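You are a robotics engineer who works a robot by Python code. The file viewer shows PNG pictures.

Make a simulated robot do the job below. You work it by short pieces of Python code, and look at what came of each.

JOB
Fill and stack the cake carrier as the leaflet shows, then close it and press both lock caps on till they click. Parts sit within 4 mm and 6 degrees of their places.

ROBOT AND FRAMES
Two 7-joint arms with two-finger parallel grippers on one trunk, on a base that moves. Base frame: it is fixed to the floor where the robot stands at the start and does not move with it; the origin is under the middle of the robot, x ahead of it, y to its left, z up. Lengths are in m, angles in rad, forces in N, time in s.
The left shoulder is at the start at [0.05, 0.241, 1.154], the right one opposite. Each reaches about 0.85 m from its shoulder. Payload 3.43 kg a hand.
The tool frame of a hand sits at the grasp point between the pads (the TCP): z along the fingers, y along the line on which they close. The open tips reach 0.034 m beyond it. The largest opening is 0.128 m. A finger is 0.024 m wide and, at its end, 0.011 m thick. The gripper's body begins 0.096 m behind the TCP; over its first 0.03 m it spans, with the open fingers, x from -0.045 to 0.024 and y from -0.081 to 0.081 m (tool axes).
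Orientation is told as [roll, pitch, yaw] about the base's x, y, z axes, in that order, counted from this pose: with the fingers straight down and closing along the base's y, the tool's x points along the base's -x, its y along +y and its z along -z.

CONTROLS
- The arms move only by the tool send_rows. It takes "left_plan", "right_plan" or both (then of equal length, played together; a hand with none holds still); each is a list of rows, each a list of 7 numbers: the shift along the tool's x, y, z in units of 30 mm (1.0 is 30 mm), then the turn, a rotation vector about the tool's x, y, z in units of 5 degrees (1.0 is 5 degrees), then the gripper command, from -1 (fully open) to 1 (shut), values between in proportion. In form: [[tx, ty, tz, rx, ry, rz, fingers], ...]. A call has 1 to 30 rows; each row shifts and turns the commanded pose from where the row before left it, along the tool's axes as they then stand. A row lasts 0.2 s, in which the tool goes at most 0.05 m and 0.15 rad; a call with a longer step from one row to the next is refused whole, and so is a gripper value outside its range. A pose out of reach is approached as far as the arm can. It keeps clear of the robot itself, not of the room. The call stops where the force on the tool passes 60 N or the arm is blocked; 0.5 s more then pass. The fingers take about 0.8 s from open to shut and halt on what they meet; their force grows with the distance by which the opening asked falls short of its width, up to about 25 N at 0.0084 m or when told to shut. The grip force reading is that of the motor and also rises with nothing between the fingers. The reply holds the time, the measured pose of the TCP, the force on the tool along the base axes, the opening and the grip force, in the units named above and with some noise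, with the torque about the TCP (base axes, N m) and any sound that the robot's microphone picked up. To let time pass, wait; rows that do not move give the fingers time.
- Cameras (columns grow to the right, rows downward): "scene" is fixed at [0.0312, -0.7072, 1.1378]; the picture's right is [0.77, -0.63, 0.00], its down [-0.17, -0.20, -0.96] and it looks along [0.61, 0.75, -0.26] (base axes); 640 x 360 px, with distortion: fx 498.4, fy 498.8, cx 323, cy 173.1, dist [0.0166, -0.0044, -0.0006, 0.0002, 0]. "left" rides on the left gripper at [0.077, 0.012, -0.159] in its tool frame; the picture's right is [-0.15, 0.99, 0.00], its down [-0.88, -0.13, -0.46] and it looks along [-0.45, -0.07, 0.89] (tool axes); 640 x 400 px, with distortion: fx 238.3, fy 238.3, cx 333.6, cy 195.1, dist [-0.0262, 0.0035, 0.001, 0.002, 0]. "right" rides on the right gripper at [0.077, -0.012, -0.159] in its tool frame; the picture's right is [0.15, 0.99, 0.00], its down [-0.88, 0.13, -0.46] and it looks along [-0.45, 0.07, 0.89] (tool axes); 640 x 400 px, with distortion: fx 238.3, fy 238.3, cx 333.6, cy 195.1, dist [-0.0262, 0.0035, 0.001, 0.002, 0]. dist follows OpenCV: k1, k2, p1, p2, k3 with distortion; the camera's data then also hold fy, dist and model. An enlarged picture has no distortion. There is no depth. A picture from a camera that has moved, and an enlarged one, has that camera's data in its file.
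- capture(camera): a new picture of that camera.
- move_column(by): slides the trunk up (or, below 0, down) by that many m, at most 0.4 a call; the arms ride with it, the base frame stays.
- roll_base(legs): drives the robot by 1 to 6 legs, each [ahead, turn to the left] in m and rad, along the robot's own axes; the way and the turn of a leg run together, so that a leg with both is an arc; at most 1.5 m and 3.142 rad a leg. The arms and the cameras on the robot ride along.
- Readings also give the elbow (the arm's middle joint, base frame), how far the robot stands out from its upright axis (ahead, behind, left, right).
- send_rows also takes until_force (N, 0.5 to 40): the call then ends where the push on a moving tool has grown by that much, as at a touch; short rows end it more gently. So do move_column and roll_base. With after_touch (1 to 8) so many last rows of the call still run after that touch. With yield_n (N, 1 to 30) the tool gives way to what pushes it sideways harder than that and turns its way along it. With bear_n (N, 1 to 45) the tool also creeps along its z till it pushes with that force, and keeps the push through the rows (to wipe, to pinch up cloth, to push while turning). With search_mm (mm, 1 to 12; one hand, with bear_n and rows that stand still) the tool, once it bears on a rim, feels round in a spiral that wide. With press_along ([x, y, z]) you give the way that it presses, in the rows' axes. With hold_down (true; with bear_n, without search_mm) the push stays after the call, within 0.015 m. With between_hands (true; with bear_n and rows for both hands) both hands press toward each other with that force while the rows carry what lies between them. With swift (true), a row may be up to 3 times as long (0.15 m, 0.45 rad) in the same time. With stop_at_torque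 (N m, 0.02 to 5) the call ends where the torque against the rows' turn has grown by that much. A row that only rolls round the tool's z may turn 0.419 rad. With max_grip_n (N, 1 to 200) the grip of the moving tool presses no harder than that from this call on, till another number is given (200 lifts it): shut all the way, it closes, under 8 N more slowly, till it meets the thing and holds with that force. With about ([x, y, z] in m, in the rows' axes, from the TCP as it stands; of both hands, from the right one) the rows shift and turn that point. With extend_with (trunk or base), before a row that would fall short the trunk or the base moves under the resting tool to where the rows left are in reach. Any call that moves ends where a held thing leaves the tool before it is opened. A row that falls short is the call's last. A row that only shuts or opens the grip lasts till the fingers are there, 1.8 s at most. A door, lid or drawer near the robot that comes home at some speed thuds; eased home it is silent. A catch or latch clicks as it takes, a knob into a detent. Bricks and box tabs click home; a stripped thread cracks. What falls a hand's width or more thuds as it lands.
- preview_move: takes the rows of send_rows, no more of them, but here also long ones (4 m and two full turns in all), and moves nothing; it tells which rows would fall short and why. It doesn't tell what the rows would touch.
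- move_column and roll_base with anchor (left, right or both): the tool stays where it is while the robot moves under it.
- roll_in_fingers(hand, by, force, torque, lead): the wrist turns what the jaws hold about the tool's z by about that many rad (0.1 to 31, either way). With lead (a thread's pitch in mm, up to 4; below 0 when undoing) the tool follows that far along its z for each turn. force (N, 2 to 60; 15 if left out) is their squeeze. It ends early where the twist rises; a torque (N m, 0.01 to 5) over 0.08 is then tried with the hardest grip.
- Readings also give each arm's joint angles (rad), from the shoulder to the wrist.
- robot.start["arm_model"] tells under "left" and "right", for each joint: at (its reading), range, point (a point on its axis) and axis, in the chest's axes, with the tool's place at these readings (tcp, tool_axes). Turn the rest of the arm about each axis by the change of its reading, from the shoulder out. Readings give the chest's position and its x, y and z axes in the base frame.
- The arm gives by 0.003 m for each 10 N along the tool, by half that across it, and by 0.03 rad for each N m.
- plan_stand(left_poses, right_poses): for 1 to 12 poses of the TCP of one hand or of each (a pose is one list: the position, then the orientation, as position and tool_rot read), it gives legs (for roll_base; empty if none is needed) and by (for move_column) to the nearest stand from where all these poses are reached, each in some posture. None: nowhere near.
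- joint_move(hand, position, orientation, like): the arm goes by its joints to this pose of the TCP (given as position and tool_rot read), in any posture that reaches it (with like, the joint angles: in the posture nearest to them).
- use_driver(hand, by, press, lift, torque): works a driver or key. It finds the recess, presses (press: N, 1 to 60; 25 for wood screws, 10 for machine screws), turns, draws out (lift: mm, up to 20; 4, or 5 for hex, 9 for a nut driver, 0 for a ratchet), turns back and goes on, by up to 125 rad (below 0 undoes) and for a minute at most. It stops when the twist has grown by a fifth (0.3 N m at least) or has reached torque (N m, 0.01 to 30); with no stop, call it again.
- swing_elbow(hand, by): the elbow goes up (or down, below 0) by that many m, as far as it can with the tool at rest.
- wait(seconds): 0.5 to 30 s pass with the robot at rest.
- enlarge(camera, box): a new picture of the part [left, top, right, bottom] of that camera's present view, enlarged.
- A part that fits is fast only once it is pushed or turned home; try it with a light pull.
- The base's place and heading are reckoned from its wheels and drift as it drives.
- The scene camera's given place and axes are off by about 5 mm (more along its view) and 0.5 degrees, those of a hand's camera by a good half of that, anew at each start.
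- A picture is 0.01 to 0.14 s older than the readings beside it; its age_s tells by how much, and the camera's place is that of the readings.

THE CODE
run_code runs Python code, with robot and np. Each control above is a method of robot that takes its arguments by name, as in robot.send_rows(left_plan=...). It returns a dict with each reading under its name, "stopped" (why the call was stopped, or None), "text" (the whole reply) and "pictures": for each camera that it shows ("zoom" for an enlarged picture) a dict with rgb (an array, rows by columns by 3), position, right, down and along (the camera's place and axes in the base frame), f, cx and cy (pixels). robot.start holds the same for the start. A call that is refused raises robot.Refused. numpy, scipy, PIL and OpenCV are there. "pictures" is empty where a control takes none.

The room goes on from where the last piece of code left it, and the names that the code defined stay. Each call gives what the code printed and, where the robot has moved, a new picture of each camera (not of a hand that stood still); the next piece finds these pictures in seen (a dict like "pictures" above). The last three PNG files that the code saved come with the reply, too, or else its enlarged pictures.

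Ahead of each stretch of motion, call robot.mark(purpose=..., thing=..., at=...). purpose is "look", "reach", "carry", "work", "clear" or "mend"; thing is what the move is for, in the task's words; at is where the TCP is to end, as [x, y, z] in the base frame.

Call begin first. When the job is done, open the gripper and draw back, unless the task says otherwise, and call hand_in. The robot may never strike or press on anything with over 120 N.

Request:
begin()

```text
The code runs in /workdir/runs/start0.
time: 0.0
left_position: [0.4687, 0.1936, 1.0034]
left_tool_rot: [0.0, 0.001, 0.001]
left_wrist_force: [-0.2, 0.1, 0.2]
left_moment: [0.01, 0.02, -0.02]
left_grip_width: 0.1282
left_gripper_force: 0.1
left_joint angles: [1.539, 0.696, -1.258, 1.705, 1.587, -1.864, 1.009]
left_elbow: [0.2983, 0.4268, 1.1513]
right_position: [0.3286, -0.1734, 1.0912]
right_tool_rot: [0.001, -0.001, 0.001]
right_wrist_force: [0.1, 0.5, 0.4]
right_moment: [-0.02, -0.04, 0.05]
right_grip_width: 0.1277
right_gripper_force: 0.1
right_joint angles: [1.698, 0.75, -1.077, 2.11, -1.162, 2.005, -1.665]
right_elbow: [0.2838, -0.4441, 1.1948]
trunk travel left (down, up): [-0.325, 0.076]
robot x, y, heading: [0.0017, -0.0002, -0.001]
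stands out: [0.517, 0.28, 0.495, 0.509]
chest position: [-0.0, -0.0006, 1.1542]
chest axes: [[1.0, 0.0, 0.0], [0.0, 1.0, 0.0], [0.0, 0.0, 1.0]]
at 0 s; pictures: scene, right, left
```

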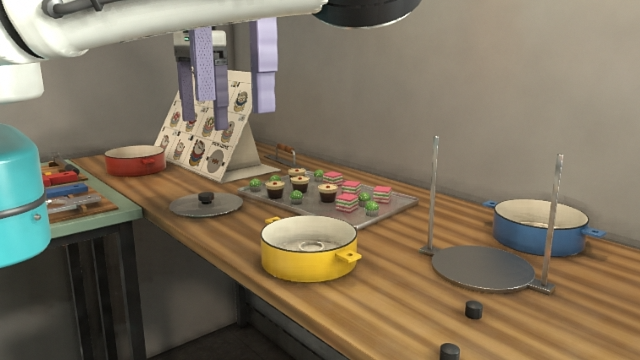

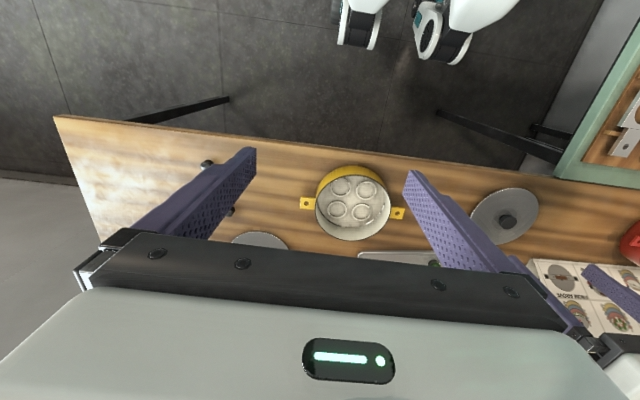

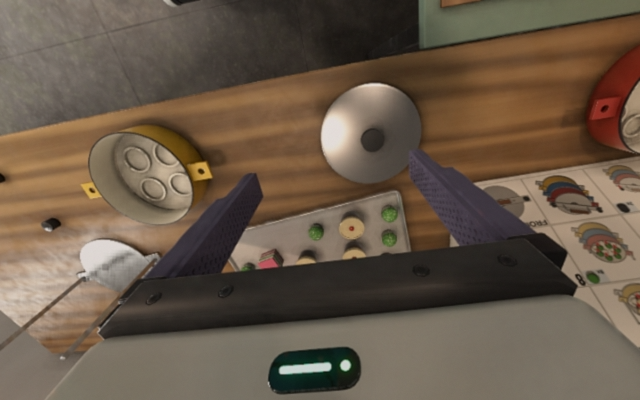

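```python
import json
from PIL import Image
print(robot.start.keys())
for k,v in robot.start.items():
    if k not in ('pictures','text'): print(k, v)
for c,p in robot.start['pictures'].items():
    print(c,{k:v for k,v in p.items() if k!='rgb'})
def zoom(cam,box,name=None):
    r=robot.enlarge(camera=cam,box=box)
    p=r['pictures']['zoom']
    if name: Image.fromarray(p['rgb']).save(name)
    return p
p=zoom('scene',[150,60,280,190],'z1.png'); print(p['rgb'].shape,{k:v for k,v in p.items() if k!='rgb'})
p=zoom('scene',[230,150,430,240],'z2.png')
p=zoom('scene',[410,120,620,360],'z3.png')
```

```text
dict_keys(['stopped', 'text', 'time', 'left_position', 'left_tool_rot', 'left_wrist_force', 'left_moment', 'left_grip_width', 'left_gripper_force', 'left_joint angles', 'left_elbow', 'right_position', 'right_tool_rot', 'right_wrist_force', 'right_moment', 'right_grip_width', 'right_gripper_force', 'right_joint angles', 'right_elbow', 'trunk travel left (down, up)', 'robot x, y, heading', 'stands out', 'chest position', 'chest axes', 'pictures', 'arm_model'])
stopped None
time 0.0
left_position [0.4687, 0.1936, 1.0034]
left_tool_rot [0.0, 0.001, 0.001]
left_wrist_force [-0.2, 0.1, 0.2]
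left_moment [0.01, 0.02, -0.02]
left_grip_width 0.1282
left_gripper_force 0.1
left_joint angles [1.539, 0.696, -1.258, 1.705, 1.587, -1.864, 1.009]
left_elbow [0.2983, 0.4268, 1.1513]
right_position [0.3286, -0.1734, 1.0912]
right_tool_rot [0.001, -0.001, 0.001]
right_wrist_force [0.1, 0.5, 0.4]
right_moment [-0.02, -0.04, 0.05]
right_grip_width 0.1277
right_gripper_force 0.1
right_joint angles [1.698, 0.75, -1.077, 2.11, -1.162, 2.005, -1.665]
right_elbow [0.2838, -0.4441, 1.1948]
trunk travel left (down, up) [-0.325, 0.076]
robot x, y, heading [0.0017, -0.0002, -0.001]
stands out [0.517, 0.28, 0.495, 0.509]
chest position [-0.0, -0.0006, 1.1542]
chest axes [[1.0, 0.0, 0.0], [0.0, 1.0, 0.0], [0.0, 0.0, 1.0]]
arm_model {'left': {'at': [1.53955, 0.69674, -1.25751, 1.70588, 1.5872, -1.86419, 1.00915], 'range': [[-1.15192, 2.96706], [-0.40143, 2.56563], [-2.56563, 2.56563], [0.03491, 2.51327], [-2.86234, 2.86234], [-2.00713, 2.00713], [-3.00197, 3.00197]], 'point': [[0.05, 0.1767, 0.0], [0.05, 0.2411, 0.0], [0.1213, 0.3008, -0.0022], [0.3, 0.4255, -0.0016], [0.366, 0.3585, 0.0265], [0.4702, 0.1934, 0.0855], [0.4702, 0.1934, 0.0305]], 'axis': [[0.0, -1.0, 0.0], [0.0312, 0.0, 0.9995], [-0.7666, -0.6417, 0.0239], [0.168, -0.2363, -0.9571], [-0.511, 0.8094, -0.2895], [-0.8457, -0.5337, 0.0005], [0.0002, 0.0005, 1.0]], 'slides': [False, False, False, False, False, False, False], 'tcp': [0.4701, 0.1933, -0.1505], 'tool_axes': [[-1.0, -0.0013, 0.0002], [-0.0013, 1.0, -0.0005], [-0.0002, -0.0005, -1.0]]}, 'right': {'at': [1.6989, 0.74979, -1.07722, 2.10993, -1.16204, 2.00469, -1.66592], 'range': [[-1.15192, 2.96706], [-0.40143, 2.56563], [-2.56563, 2.56563], [0.03491, 2.51327], [-2.86234, 2.86234], [-2.00713, 2.00713], [-3.00197, 3.00197]], 'point': [[0.05, -0.1768, 0.0], [0.05, -0.2412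, 0.0], [0.1175, -0.3045, 0.0087], [0.2857, -0.4395, 0.0399], [0.3119, -0.3579, 0.0875], [0.3296, -0.1737, 0.1734], [0.3296, -0.1737, 0.1184]], 'axis': [[0.0, -1.0, 0.0], [0.1277, 0.0, -0.9918], [0.7258, -0.6815, 0.0934], [-0.4327, -0.3467, 0.8322], [0.0864, 0.9029, 0.421], [-0.9954, 0.0953, -0.0002], [0.0003, 0.0007, -1.0]], 'slides': [False, False, False, False, False, False, False], 'tcp': [0.3296, -0.1736, -0.0626], 'tool_axes': [[-1.0, 0.0004, -0.0003], [0.0004, 1.0, 0.0007], [0.0003, 0.0007, -1.0]]}}
scene {'position': array([ 0.0312, -0.7072,  1.1378]), 'right': array([ 0.7737, -0.6335,  0.    ]), 'down': array([-0.1673, -0.2044, -0.9645]), 'along': array([ 0.611 ,  0.7463, -0.2641]), 'f': 498.4, 'cx': 323.0, 'cy': 173.1, 'fy': 498.8, 'dist': array([ 0.0166, -0.0044, -0.0006,  0.0002,  0.    ]), 'model': 'radial', 'age_s': 0.041}
right {'position': array([ 0.2523, -0.1852,  1.2505]), 'right': array([-1.456e-01,  9.894e-01,  4.000e-04]), 'down': array([0.8794, 0.1292, 0.4582]), 'along': array([ 0.4533,  0.0672, -0.8889]), 'f': 238.3, 'cx': 333.6, 'cy': 195.1, 'fy': 238.3, 'dist': array([-0.0262,  0.0035,  0.001 ,  0.002 ,  0.    ]), 'model': 'radial', 'age_s': 0.015}
left {'position': array([0.3943, 0.2041, 1.1616]), 'right': array([ 1.435e-01,  9.896e-01, -1.000e-04]), 'down': array([ 0.8812, -0.1278,  0.4551]), 'along': array([ 0.4504, -0.0654, -0.8904]), 'f': 238.3, 'cx': 333.6, 'cy': 195.1, 'fy': 238.3, 'dist': array([-0.0262,  0.0035,  0.001 ,  0.002 ,  0.    ]), 'model': 'radial', 'age_s': 0.03}
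(358, 640, 3) {'position': array([ 0.0312, -0.7072,  1.1378]), 'right': array([ 0.7737, -0.6335,  0.    ]), 'down': array([-0.1673, -0.2044, -0.9645]), 'along': array([ 0.611 ,  0.7463, -0.2641]), 'f': 1376.3, 'cx': 617.7, 'cy': 311.6, 'age_s': 0.041}
at 0 s; pictures: z1.png, z2.png, z3.png
```

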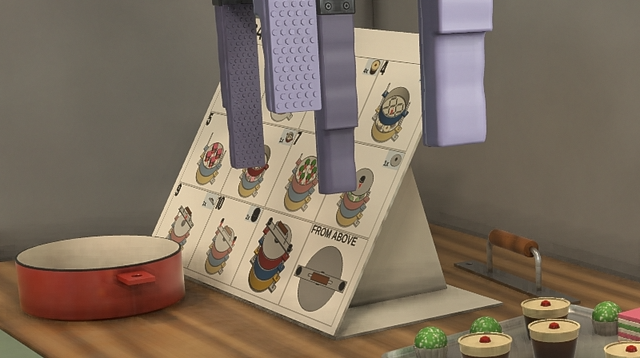

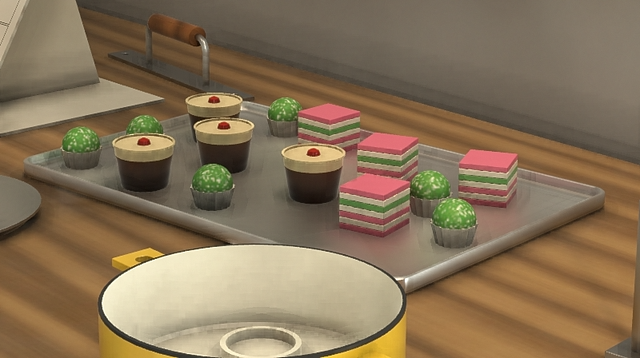

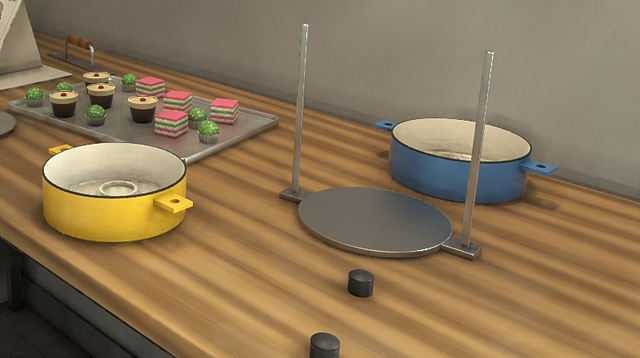

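```python
p=zoom('scene',[155,105,255,180],'z1.png')
p=zoom('left',[470,160,640,340],'z2.png')
p=zoom('right',[520,250,640,345],'z3.png')
```

```text
at 0 s; pictures: z1.png, z2.png, z3.png
```

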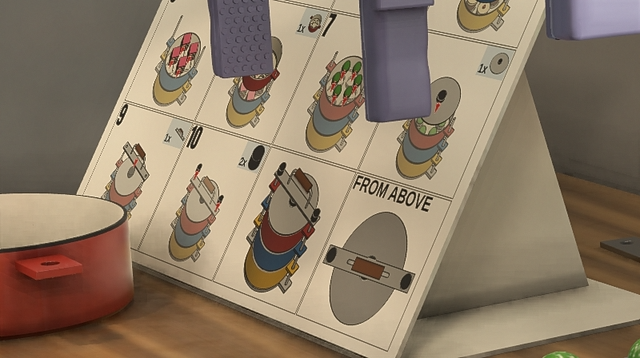

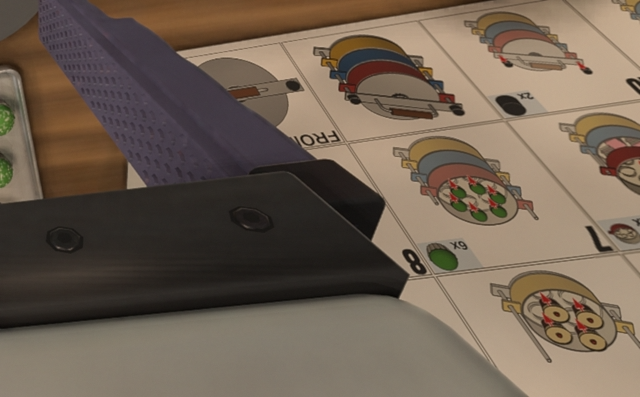

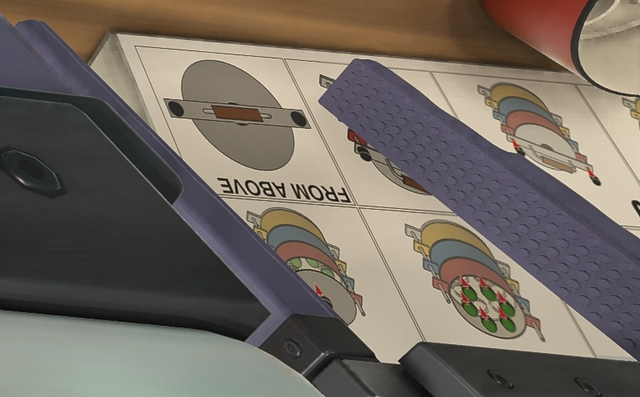

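```python
import cv2
from scipy.spatial.transform import Rotation as Rot
np.set_printoptions(precision=4,suppress=True,linewidth=150)
def ray(p,u,v):
    f=p['f']; fy=p.get('fy',f)
    if p.get('dist') is not None:
        K=np.array([[f,0,p['cx']],[0,fy,p['cy']],[0,0,1.]])
        x,y=cv2.undistortPoints(np.array([[[u,v]]],float),K,np.array(p['dist'],float))[0,0]
    else: x,y=(u-p['cx'])/f,(v-p['cy'])/fy
    d=np.array(p['right'])*x+np.array(p['down'])*y+np.array(p['along'])
    return np.array(p['position'],float),d/np.linalg.norm(d)
def onz(p,u,v,z):
    o,d=ray(p,u,v); return o+d*(z-o[2])/d[2]
def proj(p,X):
    X=np.atleast_2d(X)-np.array(p['position'])
    c=np.stack([X@p['right'],X@p['down'],X@p['along']],1)
    f=p['f']; fy=p.get('fy',f)
    K=np.array([[f,0,p['cx']],[0,fy,p['cy']],[0,0,1.]])
    dist=np.array(p['dist'],float) if p.get('dist') is not None else np.zeros(5)
    return cv2.projectPoints(c.astype(float),np.zeros(3),np.zeros(3),K,dist)[0][:,0,:]
def tri(*obs):
    A=np.zeros((3,3));b=np.zeros(3);rs=[]
    for p,u,v in obs:
        o,d=ray(p,u,v);M=np.eye(3)-np.outer(d,d);A+=M;b+=M@o;rs.append((o,M))
    X=np.linalg.solve(A,b)
    return X,[round(float(np.linalg.norm(M@(X-o))),4) for o,M in rs]
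S0=robot.start['pictures']
s,l,r=S0['scene'],S0['left'],S0['right']
print('knob',tri((s,206,194),(l,372,139),(r,508,221)))
print('yellow ear R',tri((s,349,256),(l,91,190),(r,306,203)))
print('yellow ear L',tri((s,273,219),(l,200,171),(r,397,213)))
print('red ear',tri((s,147,160),(l,605,107)))
print('cap1',tri((s,474,304),(l,50,225),(r,229,213)))
print('cap2',tri((s,450,347),(r,207,163)))
za=zoom('right',[280,150,430,250],'z1.png')
zb=zoom('left',[60,110,240,240],'z2.png')
zc=zoom('left',[0,200,200,370],'z3.png')
```

```text
knob (array([0.4871, 0.2471, 0.808 ]), [0.002, 0.0016, 0.0029])
yellow ear R (array([ 0.4956, -0.2054,  0.8249]), [0.0032, 0.003, 0.0008])
yellow ear L (array([ 0.4901, -0.0142,  0.8278]), [0.0043, 0.0033, 0.0026])
red ear (array([0.481 , 0.5653, 0.8254]), [0.0025, 0.0025])
cap1 (array([ 0.564 , -0.3754,  0.7944]), [0.0014, 0.0015, 0.0022])
cap2 (array([ 0.4508, -0.4164,  0.7986]), [0.0032, 0.0032])
at 0 s; pictures: z1.png, z2.png, z3.png
```

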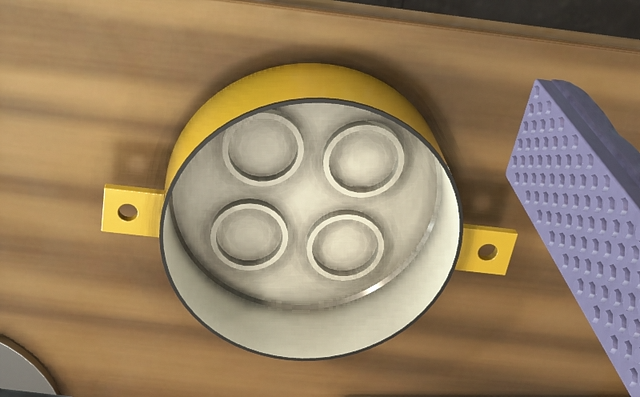

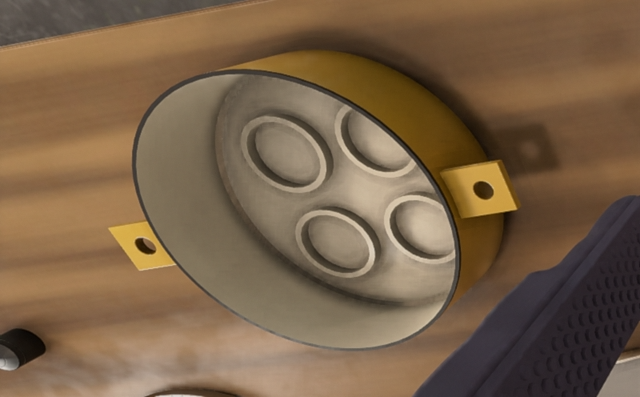

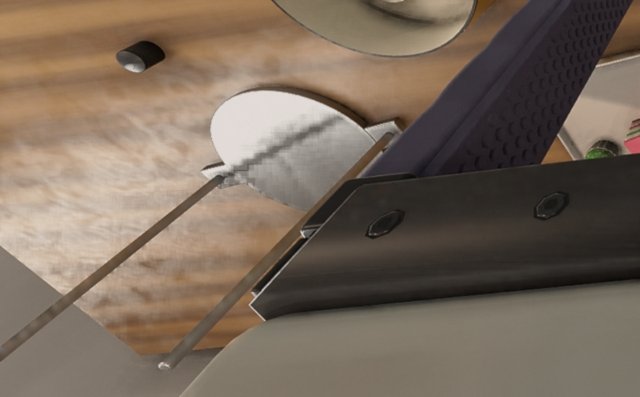

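```python
zs1=zoom('scene',[250,205,370,290],'z1.png')
zs2=zoom('scene',[410,225,570,315],'z2.png')
zs3=zoom('scene',[420,125,580,215],'z3.png')
print('holeR',tri((za,127.5,212),(zb,145,245)))
print('holeL',tri((za,487,251.5),(zb,483.5,190)))
for a,b in [((249,234),(336,243)),((263,148),(285,152))]:
    print(tri((za,*a),(zb,*b)))
```

```text
holeR (array([ 0.498 , -0.2056,  0.8246]), [0.0012, 0.0012])
holeL (array([ 0.4942, -0.0147,  0.8244]), [0.0011, 0.0011])
(array([ 0.5238, -0.1375,  0.788 ]), [0.0017, 0.0017])
(array([ 0.468 , -0.1382,  0.7883]), [0.0009, 0.0009])
at 0 s; pictures: z1.png, z2.png, z3.png
```

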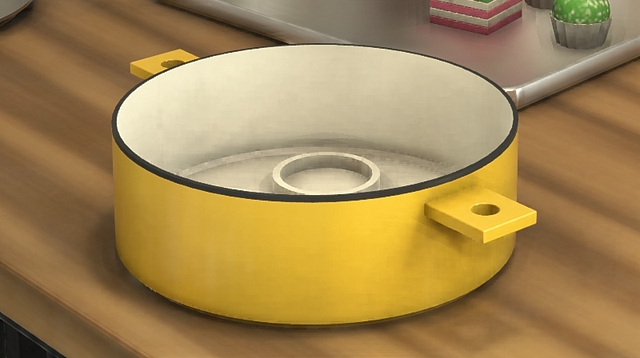

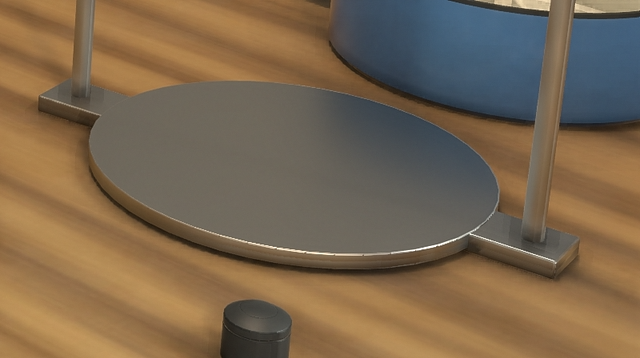

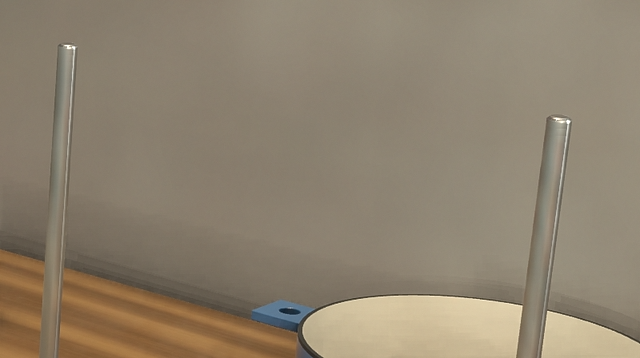

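```python
print('holeR',tri((za,127.5,212),(zb,145,245),(zs1,486,209.5)))
print('holeL',tri((za,487,251.5),(zb,483.5,190),(zs1,174,63)))
print('rodL top',tri((zs3,67,46),(zc,165,366)))
print('rodL foot',tri((zs2,81,94),(zc,388,135)))
print('rodR foot',tri((zs2,534,238),(zc,220,179)))
for z in (0.78,0.785,0.79):
    print(z,onz(zs2,81,94,z),onz(zs2,534,238,z))
for z in (0.97,0.98,0.99):
    print(z,onz(zs3,67,46,z),onz(zs3,559,118,z))
def fitcirc(P):
    A=np.c_[2*P[:,:2],np.ones(len(P))];b=(P[:,:2]**2).sum(1)
    c=np.linalg.lstsq(A,b,rcond=None)[0];R=np.sqrt(c[2]+c[0]**2+c[1]**2)
    return c[:2],R,np.std(np.linalg.norm(P[:,:2]-c[:2],axis=1))
for z in (0.83,0.835,0.84):
    print(z,'R',fitcirc(np.array([onz(za,u,v,z) for u,v in [(160,232),(464,232),(312,98),(312,360)]])),
      'L',fitcirc(np.array([onz(zb,u,v,z) for u,v in [(132,165),(460,255),(240,70),(355,350)]])),
      'S',fitcirc(np.array([onz(zs1,u,v,z) for u,v in [(111,125),(519,118),(315,43),(315,203)]])))
print('table edge',onz(r,54,116,0.78),onz(r,640,186,0.78),onz(r,100,240,0.78))
```

```text
holeR (array([ 0.4965, -0.2042,  0.8255]), [0.0011, 0.0023, 0.0023])
holeL (array([ 0.4928, -0.0139,  0.8254]), [0.001, 0.0021, 0.0022])
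rodL top (array([ 0.6756, -0.2097,  0.9836]), [0.002, 0.002])
rodL foot (array([ 0.6752, -0.2116,  0.7889]), [0.0023, 0.0023])
rodR foot (array([ 0.704 , -0.3992,  0.7883]), [0.0028, 0.0028])
0.78 [ 0.687  -0.2008  0.78  ] [ 0.7139 -0.3933  0.78  ]
0.785 [ 0.6778 -0.2079  0.785 ] [ 0.7044 -0.3977  0.785 ]
0.79 [ 0.6687 -0.215   0.79  ] [ 0.6949 -0.4021  0.79  ]
0.97 [ 0.7234 -0.1719  0.97  ] [ 0.7538 -0.3743  0.97  ]
0.98 [ 0.6822 -0.2038  0.98  ] [ 0.7107 -0.3941  0.98  ]
0.99 [ 0.6409 -0.2357  0.99  ] [ 0.6676 -0.414   0.99  ]
0.83 R (array([ 0.4954, -0.109 ]), np.float64(0.07873173265679576), np.float64(1.13465765200055e-06)) L (array([ 0.4979, -0.1122]), np.float64(0.07884434263741236), np.float64(0.00032120111612023524)) S (array([ 0.4941, -0.1056]), np.float64(0.07970560372377046), np.float64(0.0012253529409003284))
0.835 R (array([ 0.4925, -0.1099]), np.float64(0.07779556461093595), np.float64(1.1211658844023121e-06)) L (array([ 0.4963, -0.1074]), np.float64(0.07765549549269823), np.float64(0.00031635791473121544)) S (array([ 0.4866, -0.1154]), np.float64(0.07841084083027297), np.float64(0.0012054479223671457))
0.84 R (array([ 0.4897, -0.1108]), np.float64(0.07685939656507643), np.float64(1.1076741168854329e-06)) L (array([ 0.4948, -0.1026]), np.float64(0.07646664834798482), np.float64(0.00031151471334219796)) S (array([ 0.4791, -0.1252]), np.float64(0.07711607793677588), np.float64(0.0011855429038340566))
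table edge [ 0.3988 -0.7187  0.78  ] [0.3688 0.5251 0.78  ] [ 0.7044 -0.7181  0.78  ]
at 0 s; pictures: none, as the robot has not moved
```

```python
print('wheel fronts',onz(r,360,48,0.08),onz(r,440,62,0.08))
print('leg feet',onz(r,228,100,0),onz(r,437,113,0),onz(r,530,130,0))
print('green corner',tri((s,142,208),(r,554,176),(l,420,48)))
print('green side',onz(r,640,60,0.78),onz(s,0,243,0.78),onz(s,68,160,0.78))
print('blue',fitcirc(np.array([onz(s,u,v,0.833) for u,v in [(494,208),(588,221),(540,199),(545,229)]])), onz(s,490,204,0.825),onz(s,596,233,0.825))
print('red',fitcirc(np.array([onz(s,u,v,0.833) for u,v in [(104,153),(164,150),(134,145),(134,158)]])))
print('handle',onz(s,258,157,0.783),onz(s,308,172,0.783))
print('tray',[onz(s,u,v,0.79) for u,v in [(238,190),(361,229),(419,201),(305,170)]])
print('leaflet',[onz(s,u,v,0.78) for u,v in [(218,182),(278,169),(160,163)]])
print('wall',[onz(s,u,v,0.78) for u,v in [(640,248),(420,184),(300,151)]])
print(robot.start['text'])
zt=zoom('scene',[230,135,330,200],'z1.png')
zr=zoom('right',[300,0,500,125],'z2.png')
zl=zoom('left',[220,170,420,290],'z3.png')
```

```text
wheel fronts [ 0.1407 -0.089   0.08  ] [0.1401 0.2636 0.08  ]
leg feet [ 0.4423 -0.685   0.    ] [0.3531 0.3566 0.    ] [0.3593 0.8706 0.    ]
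green corner (array([0.3768, 0.3252, 0.778 ]), [0.0046, 0.0053, 0.0025])
green side [0.1471 0.345  0.78  ] [0.1112 0.3032 0.78  ] [0.362  0.9013 0.78  ]
blue (array([ 0.8679, -0.2987]), np.float64(0.08040086137902185), np.float64(0.0030571509493840824)) [ 0.8614 -0.2031  0.825 ] [ 0.8658 -0.3969  0.825 ]
red (array([0.4801, 0.6598]), np.float64(0.08162542810262986), np.float64(0.003954528359502958))
handle [0.8162 0.5651 0.783 ] [0.8277 0.33   0.783 ]
tray [array([0.586 , 0.2858, 0.79  ]), array([ 0.6398, -0.0763,  0.79  ]), array([ 0.852 , -0.0369,  0.79  ]), array([0.8183, 0.331 , 0.79  ])]
leaflet [array([0.5973, 0.407 , 0.78  ]), array([0.7889, 0.4174, 0.78  ]), array([0.5602, 0.6927, 0.78  ])]
wall [array([ 0.9733, -0.4308,  0.78  ]), array([0.982 , 0.0689, 0.78  ]), array([0.973 , 0.5609, 0.78  ])]
time: 0.0
left_position: [0.4687, 0.1936, 1.0034]
left_tool_rot: [0.0, 0.001, 0.001]
left_wrist_force: [-0.2, 0.1, 0.2]
left_moment: [0.01, 0.02, -0.02]
left_grip_width: 0.1282
left_gripper_force: 0.1
left_joint angles: [1.539, 0.696, -1.258, 1.705, 1.587, -1.864, 1.009]
left_elbow: [0.2983, 0.4268, 1.1513]
right_position: [0.3286, -0.1734, 1.0912]
right_tool_rot: [0.001, -0.001, 0.001]
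right_wrist_force: [0.1, 0.5, 0.4]
right_moment: [-0.02, -0.04, 0.05]
right_grip_width: 0.1277
right_gripper_force: 0.1
right_joint angles: [1.698, 0.75, -1.077, 2.11, -1.162, 2.005, -1.665]
right_elbow: [0.2838, -0.4441, 1.1948]
trunk travel left (down, up): [-0.325, 0.076]
robot x, y, heading: [0.0017, -0.0002, -0.001]
stands out: [0.517, 0.28, 0.495, 0.509]
chest position: [-0.0, -0.0006, 1.1542]
chest axes: [[1.0, 0.0, 0.0], [0.0, 1.0, 0.0], [0.0, 0.0, 1.0]]
at 0 s; pictures: z1.png, z2.png, z3.png
```

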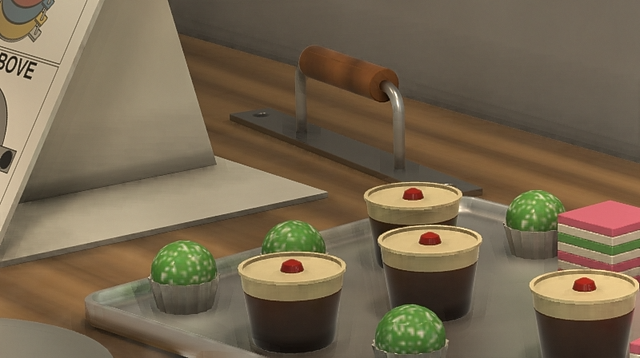

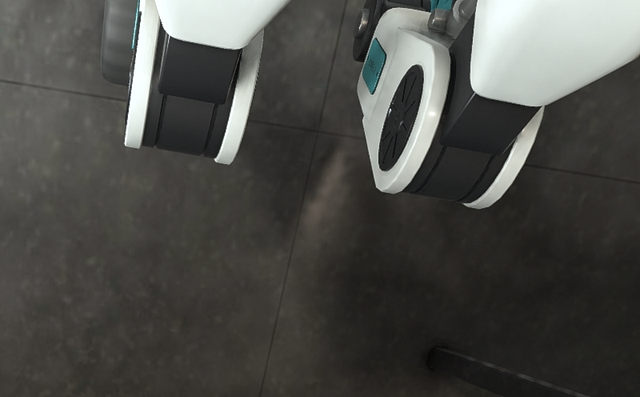

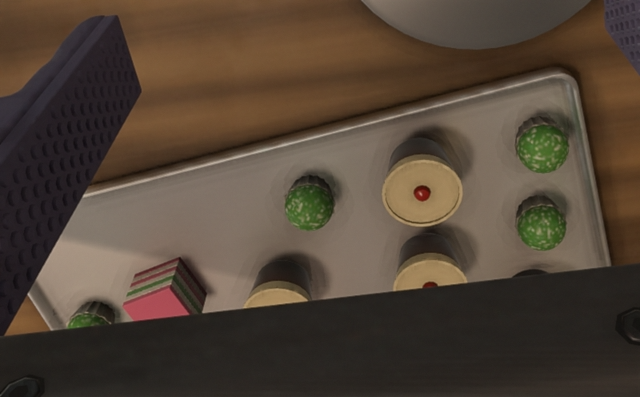

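```python
def up(p,box,k=4):
    im=Image.fromarray(p['rgb']).crop(box); return im.resize((im.width*k,im.height*k),Image.BICUBIC)
h1=zoom('scene',[320,235,400,280]); h2=zoom('scene',[520,135,600,180]); h3=zoom('right',[280,180,360,230])
print(h1['f'],h2['f'],h3['f'])
Image.fromarray(h1['rgb']).save('z1.png');Image.fromarray(h2['rgb']).save('z2.png');Image.fromarray(h3['rgb']).save('z3.png')
```

```text
3971.7 3979.1 1889.0
at 0 s; pictures: z1.png, z2.png, z3.png
```

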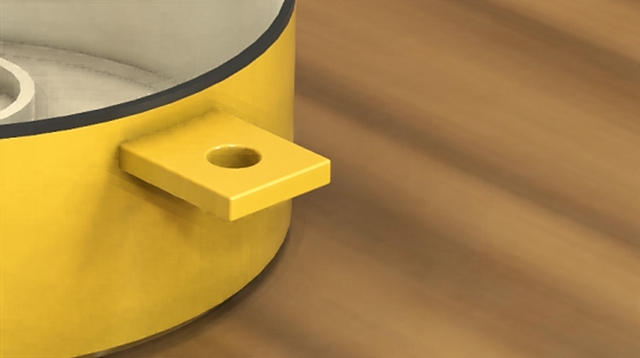

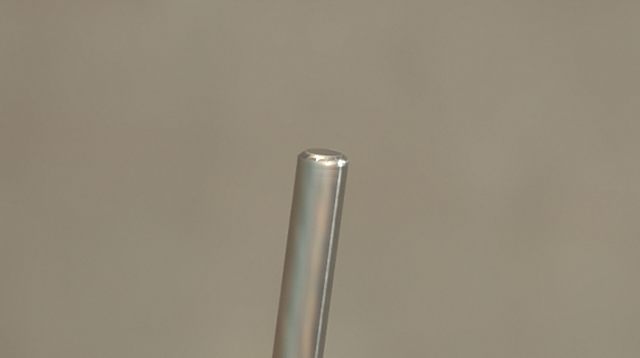

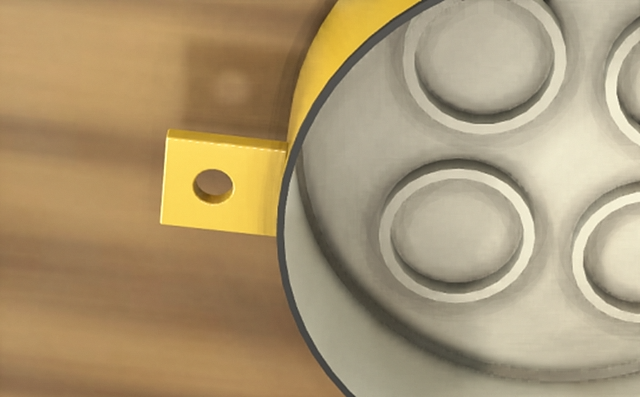

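```python
zk=zoom('scene',[240,160,340,216]); zk2=zoom('scene',[310,164,410,220])
Image.fromarray(zk['rgb']).save('z1.png');Image.fromarray(zk2['rgb']).save('z2.png')
zg=zoom('scene',[160,0,320,140],'z3.png')
print('cup cherry',tri((zt,291,266),(zl,422,193)))
print('truffle',tri((zt,184,265),(zl,542,148)),tri((zt,294,243),(zl,541,226)))
AM=robot.start['arm_model']
R0=np.diag([-1.,1,-1])
def rpy2R(r): return Rot.from_euler('xyz',r).as_matrix()@R0
def R2rpy(R): return Rot.from_matrix(R@R0.T).as_euler('xyz')
def fk(h,q,full=False):
    m=AM[h]; R=np.eye(3); t=np.zeros(3); pts=[];axs=[]
    for i in range(7):
        a=np.array(m['axis'][i]);a=a/np.linalg.norm(a);p=np.array(m['point'][i])
        pts.append(R@p+t);axs.append(R@a)
        Ri=Rot.from_rotvec(a*(q[i]-m['at'][i])).as_matrix()
        t=R@(p-Ri@p)+t; R=R@Ri
    P=R@np.array(m['tcp'])+t; RR=R@np.array(m['tool_axes']).T
    return (P,RR,np.array(pts),np.array(axs)) if full else (P,RR)
def ik(h,P,R,q0=None,n=80):
    m=AM[h]; q=np.array(m['at'] if q0 is None else q0,float); lo,hi=np.array(m['range']).T
    for k in range(n):
        p,r_,pts,axs=fk(h,q,True)
        e=np.r_[P-p,0.3*Rot.from_matrix(R@r_.T).as_rotvec()]
        if np.linalg.norm(e)<2e-4: break
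        J=np.r_[np.cross(axs,p-pts).T,0.3*axs.T]
        w=np.ones(7)
        for _ in range(2):
            Jw=J*w; dq=w*(Jw.T@np.linalg.solve(Jw@Jw.T+1e-4*np.eye(6),e))
            w=np.where(((q<=lo+0.031)&(dq<0))|((q>=hi-0.031)&(dq>0)),0,w)
        dq*=min(1,0.3/np.abs(dq).max()); q=np.clip(q+dq,lo+0.03,hi-0.03)
    return q,np.linalg.norm(e)
for h in('left','right'):
    for yaw in np.radians([-180,-135,-90,-45,0,45,90,135,180]):
        q=None
        for t in np.linspace(0,1,8):
            P0=np.array(AM[h]['tcp']); P1=np.array([0.48,0.1 if h=='left' else -0.2,-0.3])
            q,e=ik(h,P0+(P1-P0)*t,rpy2R([0,0,yaw*t]),q)
        print(h,round(np.degrees(yaw)),q,round(e,4))
```

```text
cup cherry (array([0.6355, 0.2012, 0.8179]), [0.002, 0.002])
truffle (array([0.6257, 0.2698, 0.804 ]), [0.0014, 0.0014]) (array([0.6798, 0.267 , 0.8043]), [0.0008, 0.0008])
left -180 [ 1.3687  0.4609 -1.4971  1.5849  1.3897 -1.5563 -2.0229] 0.0001
left -135 [ 1.3551  0.4595 -1.4785  1.5841  1.3778 -1.5688 -1.2403] 0.0
left -90 [ 1.3424  0.4582 -1.4612  1.5838  1.3665 -1.5804 -0.4575] 0.0
left -45 [ 1.3297  0.4569 -1.4438  1.5836  1.3551 -1.592   0.3253] 0.0
left 0 [ 1.3162  0.4553 -1.4254  1.5836  1.343  -1.6043  1.1078] 0.0
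left 45 [ 1.3019  0.4535 -1.406   1.5838  1.3301 -1.6173  1.8901] 0.0
left 90 [ 1.287   0.4512 -1.3855  1.584   1.3165 -1.6309  2.6722] 0.0
left 135 [ 0.7766  0.1631 -0.6159  1.4884  0.6214 -1.9771  2.972 ] 0.0459
left 180 [ 0.5204 -0.3712  0.0587  1.5914 -0.3667 -1.9771  2.972 ] 0.079
right -180 [ 1.393   0.7291 -1.5301  1.6819 -1.7113  1.5083  0.9543] 0.0002
right -135 [ 1.3706  0.728  -1.4995  1.6817 -1.726   1.5253  0.1663] 0.0
right -90 [ 1.3437  0.7261 -1.4629  1.6815 -1.7439  1.5459 -0.6226] 0.0
right -45 [ 1.3199  0.7238 -1.4304  1.6813 -1.7599  1.5641 -1.4114] 0.0
right 0 [ 1.299   0.7212 -1.4019  1.6813 -1.7741  1.5802 -2.1999] 0.0
right 45 [ 1.3936  0.7286 -1.5307  1.6818 -1.7111  1.5079 -2.972 ] 0.0001
right 90 [ 2.0961  0.4637 -2.5356  2.0996 -1.8572  0.6833 -2.972 ] 0.1777
right 135 [ 2.0613  0.3135 -2.5356  2.3164 -2.3322  0.8551 -2.972 ] 0.1947
right 180 [ 2.8896 -0.3714 -2.5356  2.3254 -2.3744 -0.0511 -2.972 ] 0.242
at 0 s; pictures: z1.png, z2.png, z3.png
```

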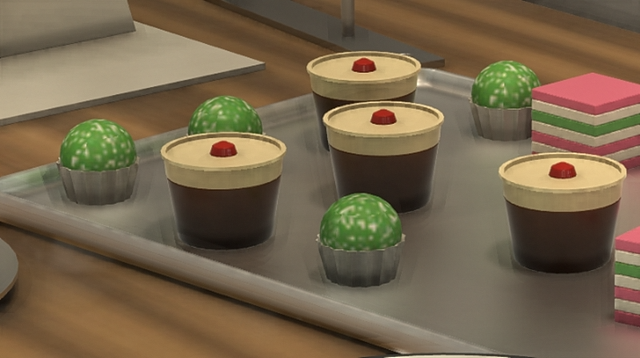

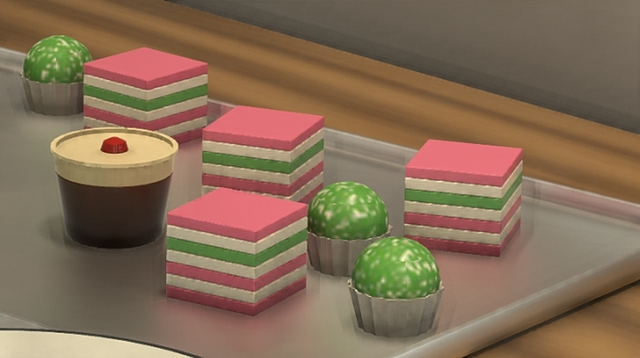

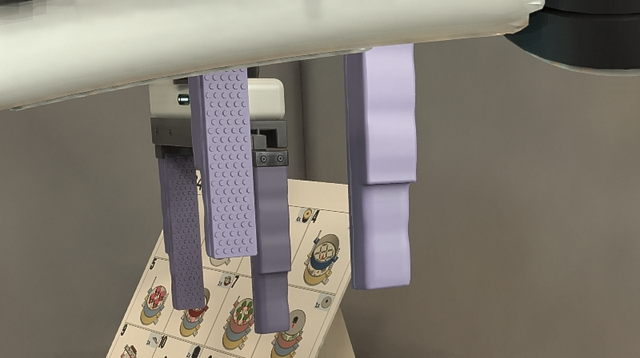

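```python
o=np.array([0.6355,0.2012,0.8179]); print(onz(zk,223,149,0.8195),onz(zk,223,149,0.818),onz(zk,97,157,0.804),onz(zk,97,157,0.805))
cups=[onz(zk,u,v,0.8195) for u,v in [(223,149),(384,117),(364,65),(562,170)]]
truf=[onz(zk,u,v,0.805) for u,v in [(97,157),(225,134),(360,234),(507,96)]]+[onz(zk2,u,v,0.805) for u,v in [(347,222),(396,279)]]
print(np.array(cups));print(np.array(truf))
cq=[[(84,62),(146,88),(208,62),(147,47)],[(202,127),(266,151),(325,115),(262,106)],[(166,210),(255,238),(308,204),(220,187)],[(404,165),(502,180),(524,149),(430,139)]]
for c in cq:
    P=np.array([onz(zk2,u,v,0.814) for u,v in c]); d=P[1]-P[0];d2=P[2]-P[1]
    print(P.mean(0),np.linalg.norm(d),np.linalg.norm(d2),np.degrees(np.arctan2(d[1],d[0])),np.degrees(np.arctan2(d2[1],d2[0])))
print('cup dia',np.linalg.norm(onz(zk,161,152,0.816)-onz(zk,287,150,0.816)),'cup bottom',np.linalg.norm(onz(zk,175,232,0.784)-onz(zk,274,230,0.784)))
print('truffle dia',np.linalg.norm(onz(zk,320,234,0.805)-onz(zk,401,234,0.805)),np.linalg.norm(onz(zk,317,240,0.80)-onz(zk,405,238,0.80)))
# gripper geometry from scene: left hand
for nm,(u,v),yy in [('tip',(255,333),0.1936-0.075),('step',(262,275),0.1936-0.075),('carrier bottom',(255,167),0.1936-0.08),('rail top',(255,122),0.1936-0.07)]:
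    o,d=ray(zg,u,v); print(nm,o+d*(yy-o[1])/d[1])
```

```text
[0.6288 0.1936 0.8195] [0.6316 0.1978 0.818 ] [0.6165 0.2581 0.804 ] [0.6147 0.2552 0.805 ]
[[0.6288 0.1936 0.8195]
 [0.6971 0.1906 0.8195]
 [0.735  0.2542 0.8195]
 [0.7047 0.0986 0.8195]]
[[ 0.6147  0.2552  0.805 ]
 [ 0.6677  0.2506  0.805 ]
 [ 0.6351  0.1213  0.805 ]
 [ 0.7824  0.2251  0.805 ]
 [ 0.7384  0.0182  0.805 ]
 [ 0.7106 -0.033   0.805 ]]
[0.7932 0.1855 0.814 ] 0.04305826598459402 0.04381152087234354 -97.00797736706204 16.86108752456278
[0.7736 0.0976 0.814 ] 0.03609771600417345 0.050365447996892555 -93.41515282198505 22.590007265278842
[0.7006 0.0308 0.814 ] 0.039882715593433295 0.040072944396058886 -85.47584413535365 21.95853034471229
[0.7996 0.0237 0.814 ] 0.0357089097625954 0.03785076845626154 -67.84409054354434 31.911589812425156
cup dia 0.044514223144318854 cup bottom 0.03542971702204454
truffle dia 0.027294309639014205 0.029919912826152417
tip [0.4504 0.1186 0.9718]
step [0.4585 0.1186 1.0127]
carrier bottom [0.4551 0.1136 1.0882]
rail top [0.4622 0.1236 1.1181]
at 0 s; pictures: none, as the robot has not moved
```

```python
for i in range(4):
    rr=robot.capture(camera='left'); p=rr['pictures']['left']
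    print([k for k in rr if k not in('text','pictures')] if i==0 else '',p['position'],p['along'],p['right'],rr.get('left_position'),rr.get('left_tool_rot'))
print(rr['text'])
fl1=zoom('left',[200,140,300,240],'z1.png'); fl2=zoom('left',[380,125,480,225],'z2.png')
fr1=zoom('right',[190,120,290,220]); fr2=zoom('right',[380,140,480,240])
Image.fromarray(np.vstack([fr1['rgb'],fr2['rgb']])).save('z3.png')
print({k:v for k,v in fl1.items() if k!='rgb'},fl1['rgb'].shape)
```

```text
['stopped', 'taken'] [0.3943 0.2041 1.1616] [ 0.4504 -0.0654 -0.8904] [ 0.1435  0.9896 -0.0001] None None
 [0.3943 0.2041 1.1616] [ 0.4504 -0.0654 -0.8904] [ 0.1435  0.9896 -0.0001] None None
 [0.3943 0.2041 1.1616] [ 0.4504 -0.0654 -0.8904] [ 0.1435  0.9896 -0.0001] None None
 [0.3943 0.2041 1.1616] [ 0.4504 -0.0654 -0.8904] [ 0.1435  0.9896 -0.0001] None None
taken
{'position': array([0.3943, 0.2041, 1.1616]), 'right': array([ 0.1435,  0.9896, -0.0001]), 'down': array([ 0.8812, -0.1278,  0.4551]), 'along': array([ 0.4504, -0.0654, -0.8904]), 'f': 934.5, 'cx': 651.3, 'cy': 219.0, 'age_s': 0.03} (397, 640, 3)
at 0 s; pictures: z1.png, z2.png, z3.png
```

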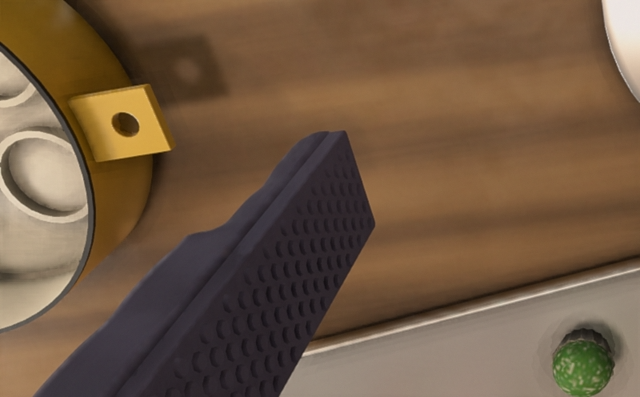

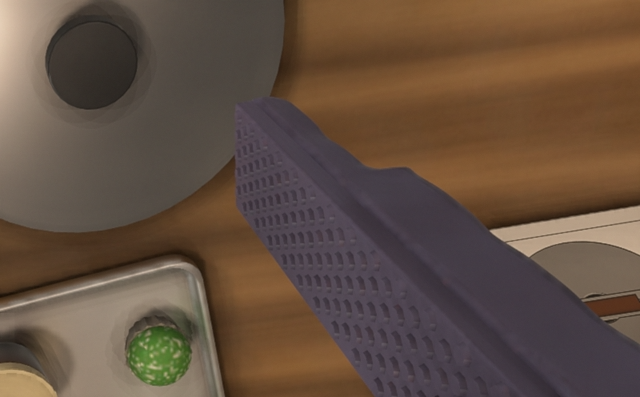

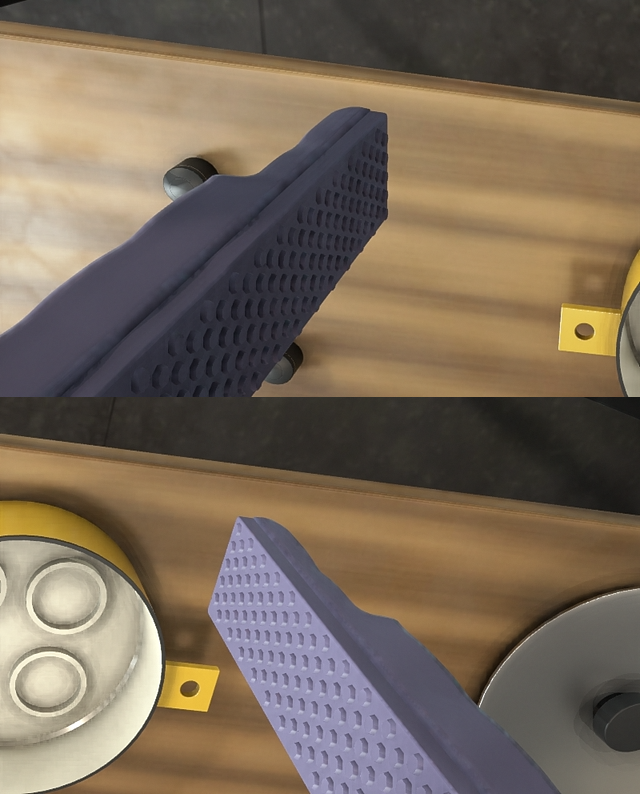

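```python
def ortho(M):
    U,_,Vt=np.linalg.svd(M);return U@Vt
def camR(p): return ortho(np.stack([p['right'],p['down'],p['along']],1))
for h in('left','right'):
    p=S0[h]; Rt=rpy2R(robot.start[h+'_tool_rot']); P=np.array(robot.start[h+'_position'])
    print(h,'mount from readings',Rt.T@(p['position']-P),(Rt.T@camR(p)).T)
    Pm,Rm=fk(h,AM[h]['at']); Pm=Pm+np.array(robot.start['chest position'])
    print(h,'mount from model',Rm.T@(p['position']-Pm),(Rm.T@camR(p)).T)
for h,obs in(('left',[(fl1,345,131),(fl1,376,224),(fl2,235,104),(fl2,236,204)]),('right',[(fr1,387,113),(fr1,388,217),(fr2,239,517-397),(fr2,208,610-397)])):
    Rt=rpy2R(robot.start[h+'_tool_rot']); P=np.array(robot.start[h+'_position'])
    X=np.array([Rt.T@(onz(p,u,v,P[2]-0.034)-P) for p,u,v in obs]); print(h,X,X.mean(0))
w=robot.wait(seconds=0.5); print(w['text'])
print(robot.capture(camera='left')['pictures']['left']['position'],robot.capture(camera='right')['pictures']['right']['position'])
```

```text
left mount from readings [ 0.0745  0.0106 -0.1581] [[-0.1445  0.9895 -0.0001]
 [-0.8806 -0.1287 -0.456 ]
 [-0.4512 -0.0659  0.89  ]]
left mount from model [ 0.0758  0.0114 -0.1579] [[-0.1448  0.9895 -0.0004]
 [-0.881  -0.1291 -0.4552]
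 [-0.4505 -0.0655  0.8904]]
right mount from readings [ 0.0762 -0.0116 -0.1594] [[ 0.1446  0.9895  0.0004]
 [-0.88    0.1288 -0.4572]
 [-0.4524  0.0658  0.8894]]
right mount from model [ 0.0772 -0.0109 -0.1589] [[ 0.146   0.9893  0.0002]
 [-0.8795  0.1299 -0.4579]
 [-0.453   0.0667  0.889 ]]
left [[ 0.0084 -0.0673  0.034 ]
 [-0.0149 -0.0669  0.034 ]
 [ 0.0089  0.064   0.034 ]
 [-0.014   0.0642  0.034 ]] [-0.0029 -0.0015  0.034 ]
right [[ 0.0122 -0.0673  0.0339]
 [-0.0118 -0.0671  0.0339]
 [ 0.0115  0.0646  0.0341]
 [-0.0117  0.0642  0.0341]] [ 0.0001 -0.0014  0.034 ]
time: 0.5
left_position: [0.4688, 0.1936, 1.0034]
left_tool_rot: [0.0, 0.001, 0.001]
left_wrist_force: [-0.1, 0.4, -1.1]
left_mean force: [0.01, 0.42, 0.25]
left_moment: [0.03, 0.01, 0.0]
left_grip_width: 0.1282
left_gripper_force: 0.2
left_joint angles: [1.539, 0.696, -1.257, 1.705, 1.587, -1.864, 1.009]
left_elbow: [0.3011, 0.4264, 1.1513]
right_position: [0.3287, -0.1734, 1.0912]
right_tool_rot: [0.002, -0.001, 0.001]
right_wrist_force: [0.5, 0.6, -0.4]
right_mean force: [-0.41, -0.19, -0.04]
right_moment: [-0.01, 0.02, -0.02]
right_grip_width: 0.1277
right_gripper_force: 0.1
right_joint angles: [1.698, 0.75, -1.077, 2.11, -1.162, 2.005, -1.665]
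right_elbow: [0.2838, -0.4441, 1.1948]
trunk travel left (down, up): [-0.325, 0.076]
robot x, y, heading: [0.0017, -0.0002, -0.001]
stands out: [0.517, 0.28, 0.495, 0.509]
chest position: [-0.0, -0.0006, 1.1542]
chest axes: [[1.0, 0.0, 0.0], [0.0, 1.0, 0.0], [0.0, 0.0, 1.0]]
[0.3943 0.2041 1.1616] [ 0.2523 -0.1852  1.2505]
at 1 s; pictures: scene
```

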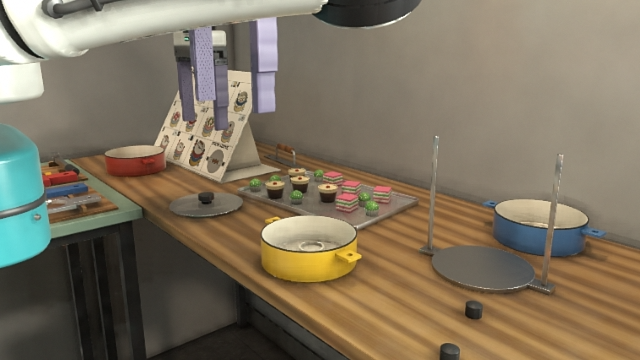

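```python
from scipy.spatial.transform import Slerp
ST={}; LOG=[]
def upd(r):
    for k,v in r.items():
        if k not in('pictures',): ST[k]=v
    return r
upd(w)
def pose(h): return np.array(ST[h+'_position'],float), rpy2R(ST[h+'_tool_rot'])
GC={'left':-1.,'right':-1.}
def gcmd(wd): return float(np.clip(1-2*wd/0.128,-1,1))
def Ryaw(deg): return rpy2R([0,0,np.radians(deg)])
def dense(wps,blend):
    # wps: list of (P,R,g); corners rounded
    n=len(wps); segs=[]
    def interp(i,t):
        a,b=wps[i],wps[i+1]
        rv=Rot.from_matrix(a[1].T@b[1]).as_rotvec()
        return a[0]+(b[0]-a[0])*t, a[1]@Rot.from_rotvec(rv*t).as_matrix(), a[2]+(b[2]-a[2])*t
    L=[max(np.linalg.norm(wps[i+1][0]-wps[i][0]),1e-9) for i in range(n-1)]
    bl=[0]+[min(blend[i] if hasattr(blend,'__len__') else blend,0.5*L[i] if i>0 else 0.95*L[i],0.5*L[i+1] if i+1<n-2 else 0.95*L[i+1]) for i in range(n-2)]+[0]
    out=[]
    for i in range(n-1):
        t0=bl[i]/L[i]; t1=1-bl[i+1]/L[i]
        for t in np.linspace(t0,t1,40): out.append(interp(i,t))
        if i<n-2 and bl[i+1]>0:
            tb=bl[i+1]/L[i+1]
            for u in np.linspace(0,1,22)[1:-1]:
                A=interp(i,t1+(1-t1)*u);B=interp(i+1,tb*u)
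                rv=Rot.from_matrix(A[1].T@B[1]).as_rotvec()
                out.append((A[0]+(B[0]-A[0])*u,A[1]@Rot.from_rotvec(rv*u).as_matrix(),A[2]+(B[2]-A[2])*u))
    return out
def path(h,wps,v=0.04,wv=0.13,blend=0.04,N=None,ramp=2.0,start=None):
    P,R=pose(h) if start is None else start
    W=[(P,R,GC[h])]
    for wp in wps:
        W.append((np.array(wp[0],float),W[-1][1] if len(wp)<2 or wp[1] is None else wp[1],W[-1][2] if len(wp)<3 or wp[2] is None else wp[2]))
    D=dense(W,blend)
    ds=[max(np.linalg.norm(b[0]-a[0])/v,np.linalg.norm(Rot.from_matrix(a[1].T@b[1]).as_rotvec())/wv,1e-7) for a,b in zip(D,D[1:])]
    s=np.r_[0,np.cumsum(ds)]; T=s[-1]
    if N is None: N=max(1,int(np.ceil(T+min(ramp,T))))
    k=np.arange(N)+0.5; sp=np.minimum(1,np.minimum(k,N-k)/max(ramp,1e-6)); sk=np.cumsum(sp)/sp.sum()*T
    out=[]
    for x in sk:
        j=min(max(np.searchsorted(s,x)-1,0),len(D)-2); u=np.clip((x-s[j])/(s[j+1]-s[j]),0,1); a,b=D[j],D[j+1]
        rv=Rot.from_matrix(a[1].T@b[1]).as_rotvec()
        out.append((a[0]+(b[0]-a[0])*u,a[1]@Rot.from_rotvec(rv*u).as_matrix(),a[2]+(b[2]-a[2])*u))
    return out
def torows(h,poses,start=None):
    P,R=pose(h) if start is None else start; rows=[]
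    for p,r_,g in poses:
        rows.append([float(x) for x in np.r_[R.T@(p-P)/0.03,Rot.from_matrix(R.T@r_).as_rotvec()/np.radians(5),np.clip(g,-1,1)]]); P,R=p,r_
    return rows
def show(r,hs=('left','right')):
    print('t',r.get('time'),'stopped:',r.get('stopped'))
    for h in hs:
        if h+'_position' in r:
            print(' ',h,r[h+'_position'],np.round(np.degrees(r[h+'_tool_rot']),2),'F',r.get(h+'_mean force',r[h+'_wrist_force']),'M',r[h+'_moment'],'w',r[h+'_grip_width'],r[h+'_gripper_force'],'q',r[h+'_joint angles'])
    ex=[ln for ln in r['text'].split('\n') if not ln.startswith(('left_','right_','time','trunk travel','robot x','stands out','chest'))]
    if ex: print('  ',ex)
def send(left=None,right=None,quiet=False,**kw):
    pl={h:p for h,p in(('left',left),('right',right)) if p}
    n=max(len(p) for p in pl.values())
    rows={h:torows(h,list(p)+[p[-1]]*(n-len(p))) for h,p in pl.items()}
    for i in range(0,n,30):
        r=upd(robot.send_rows(**{h+'_plan':x[i:i+30] for h,x in rows.items()},**kw))
        for h in pl: GC[h]=rows[h][min(i+29,n-1)][6]
        if r['stopped']: break
    if not quiet: show(r,tuple(pl))
    return r
def prev(left=None,right=None):
    pl={h:p for h,p in(('left',left),('right',right)) if p}
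    n=max(len(p) for p in pl.values())
    r=robot.preview_move(**{h+'_plan':torows(h,list(p)+[p[-1]]*(n-len(p)))[:30] for h,p in pl.items()}); print(n,'rows:',r['text']); return r
def mounts():
    for h in('left','right'):
        p=robot.capture(camera=h)['pictures'][h]; P,R=pose(h)
        print(h,'mount',R.T@(p['position']-P),Rot.from_matrix(R.T@camR(p)).as_rotvec())
mounts()
pr=path('right',[((0.4185,-0.1115,0.915),Ryaw(-88.9),gcmd(0.04))])
pl=path('left',[((0.50,0.19,1.11),Ryaw(0))],N=len(pr))
prev(left=pl,right=pr)
```

```text
left mount [ 0.0746  0.0106 -0.1581] [-0.3505 -0.4053  1.6799]
right mount [ 0.0763 -0.0114 -0.1594] [-0.3903 -0.3392  1.3969]
14 rows: every row is in reach
at 1 s; pictures: scene
```

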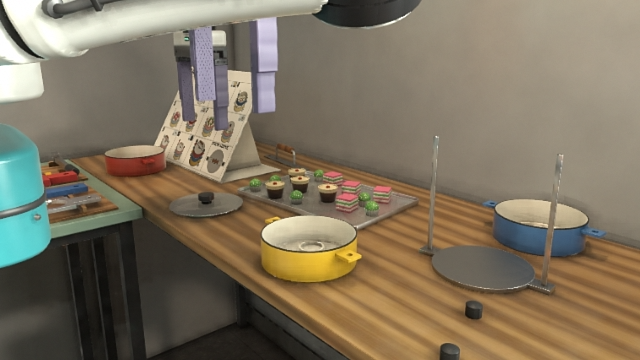

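```python
robot.mark(purpose='reach',thing='yellow tier',at=[0.4185,-0.1115,0.83])
r=send(left=pl,right=pr)
mounts()
P1={c:robot.capture(camera=c)['pictures'][c] for c in('scene','left','right')}; PO1={h:pose(h) for h in('left','right')}
zlf=zoom('scene',[150,62,260,132],'z1.png')
zlf2=zoom('left',[440,130,640,330],'z2.png')
```

```text
t 4.2 stopped: None
  left [0.5016, 0.1892, 1.1092] [0.   0.06 0.06] F [-0.6, -1.0, -0.4] M [0.03, 0.02, 0.01] w 0.1282 0.0 q [1.977, 0.579, -1.576, 1.395, 1.874, -1.841, 0.857]
  right [0.4193, -0.1125, 0.913] [  0.23   0.11 -89.09] F [-0.5, 0.6, 0.1] M [-0.02, -0.02, 0.02] w 0.0451 0.1 q [1.651, 0.585, -1.677, 1.888, -1.532, 1.491, -0.284]
   ["left joints allow a turn about the tool's z of: [3.84, -2.269]", "right joints allow a turn about the tool's z of: [3.316, -2.618]"]
left mount [ 0.0769  0.0105 -0.1582] [-0.3514 -0.4073  1.6816]
right mount [ 0.0767 -0.0123 -0.158 ] [-0.393  -0.3386  1.3964]
at 4 s; pictures: scene, right, left, z1.png, z2.png
```

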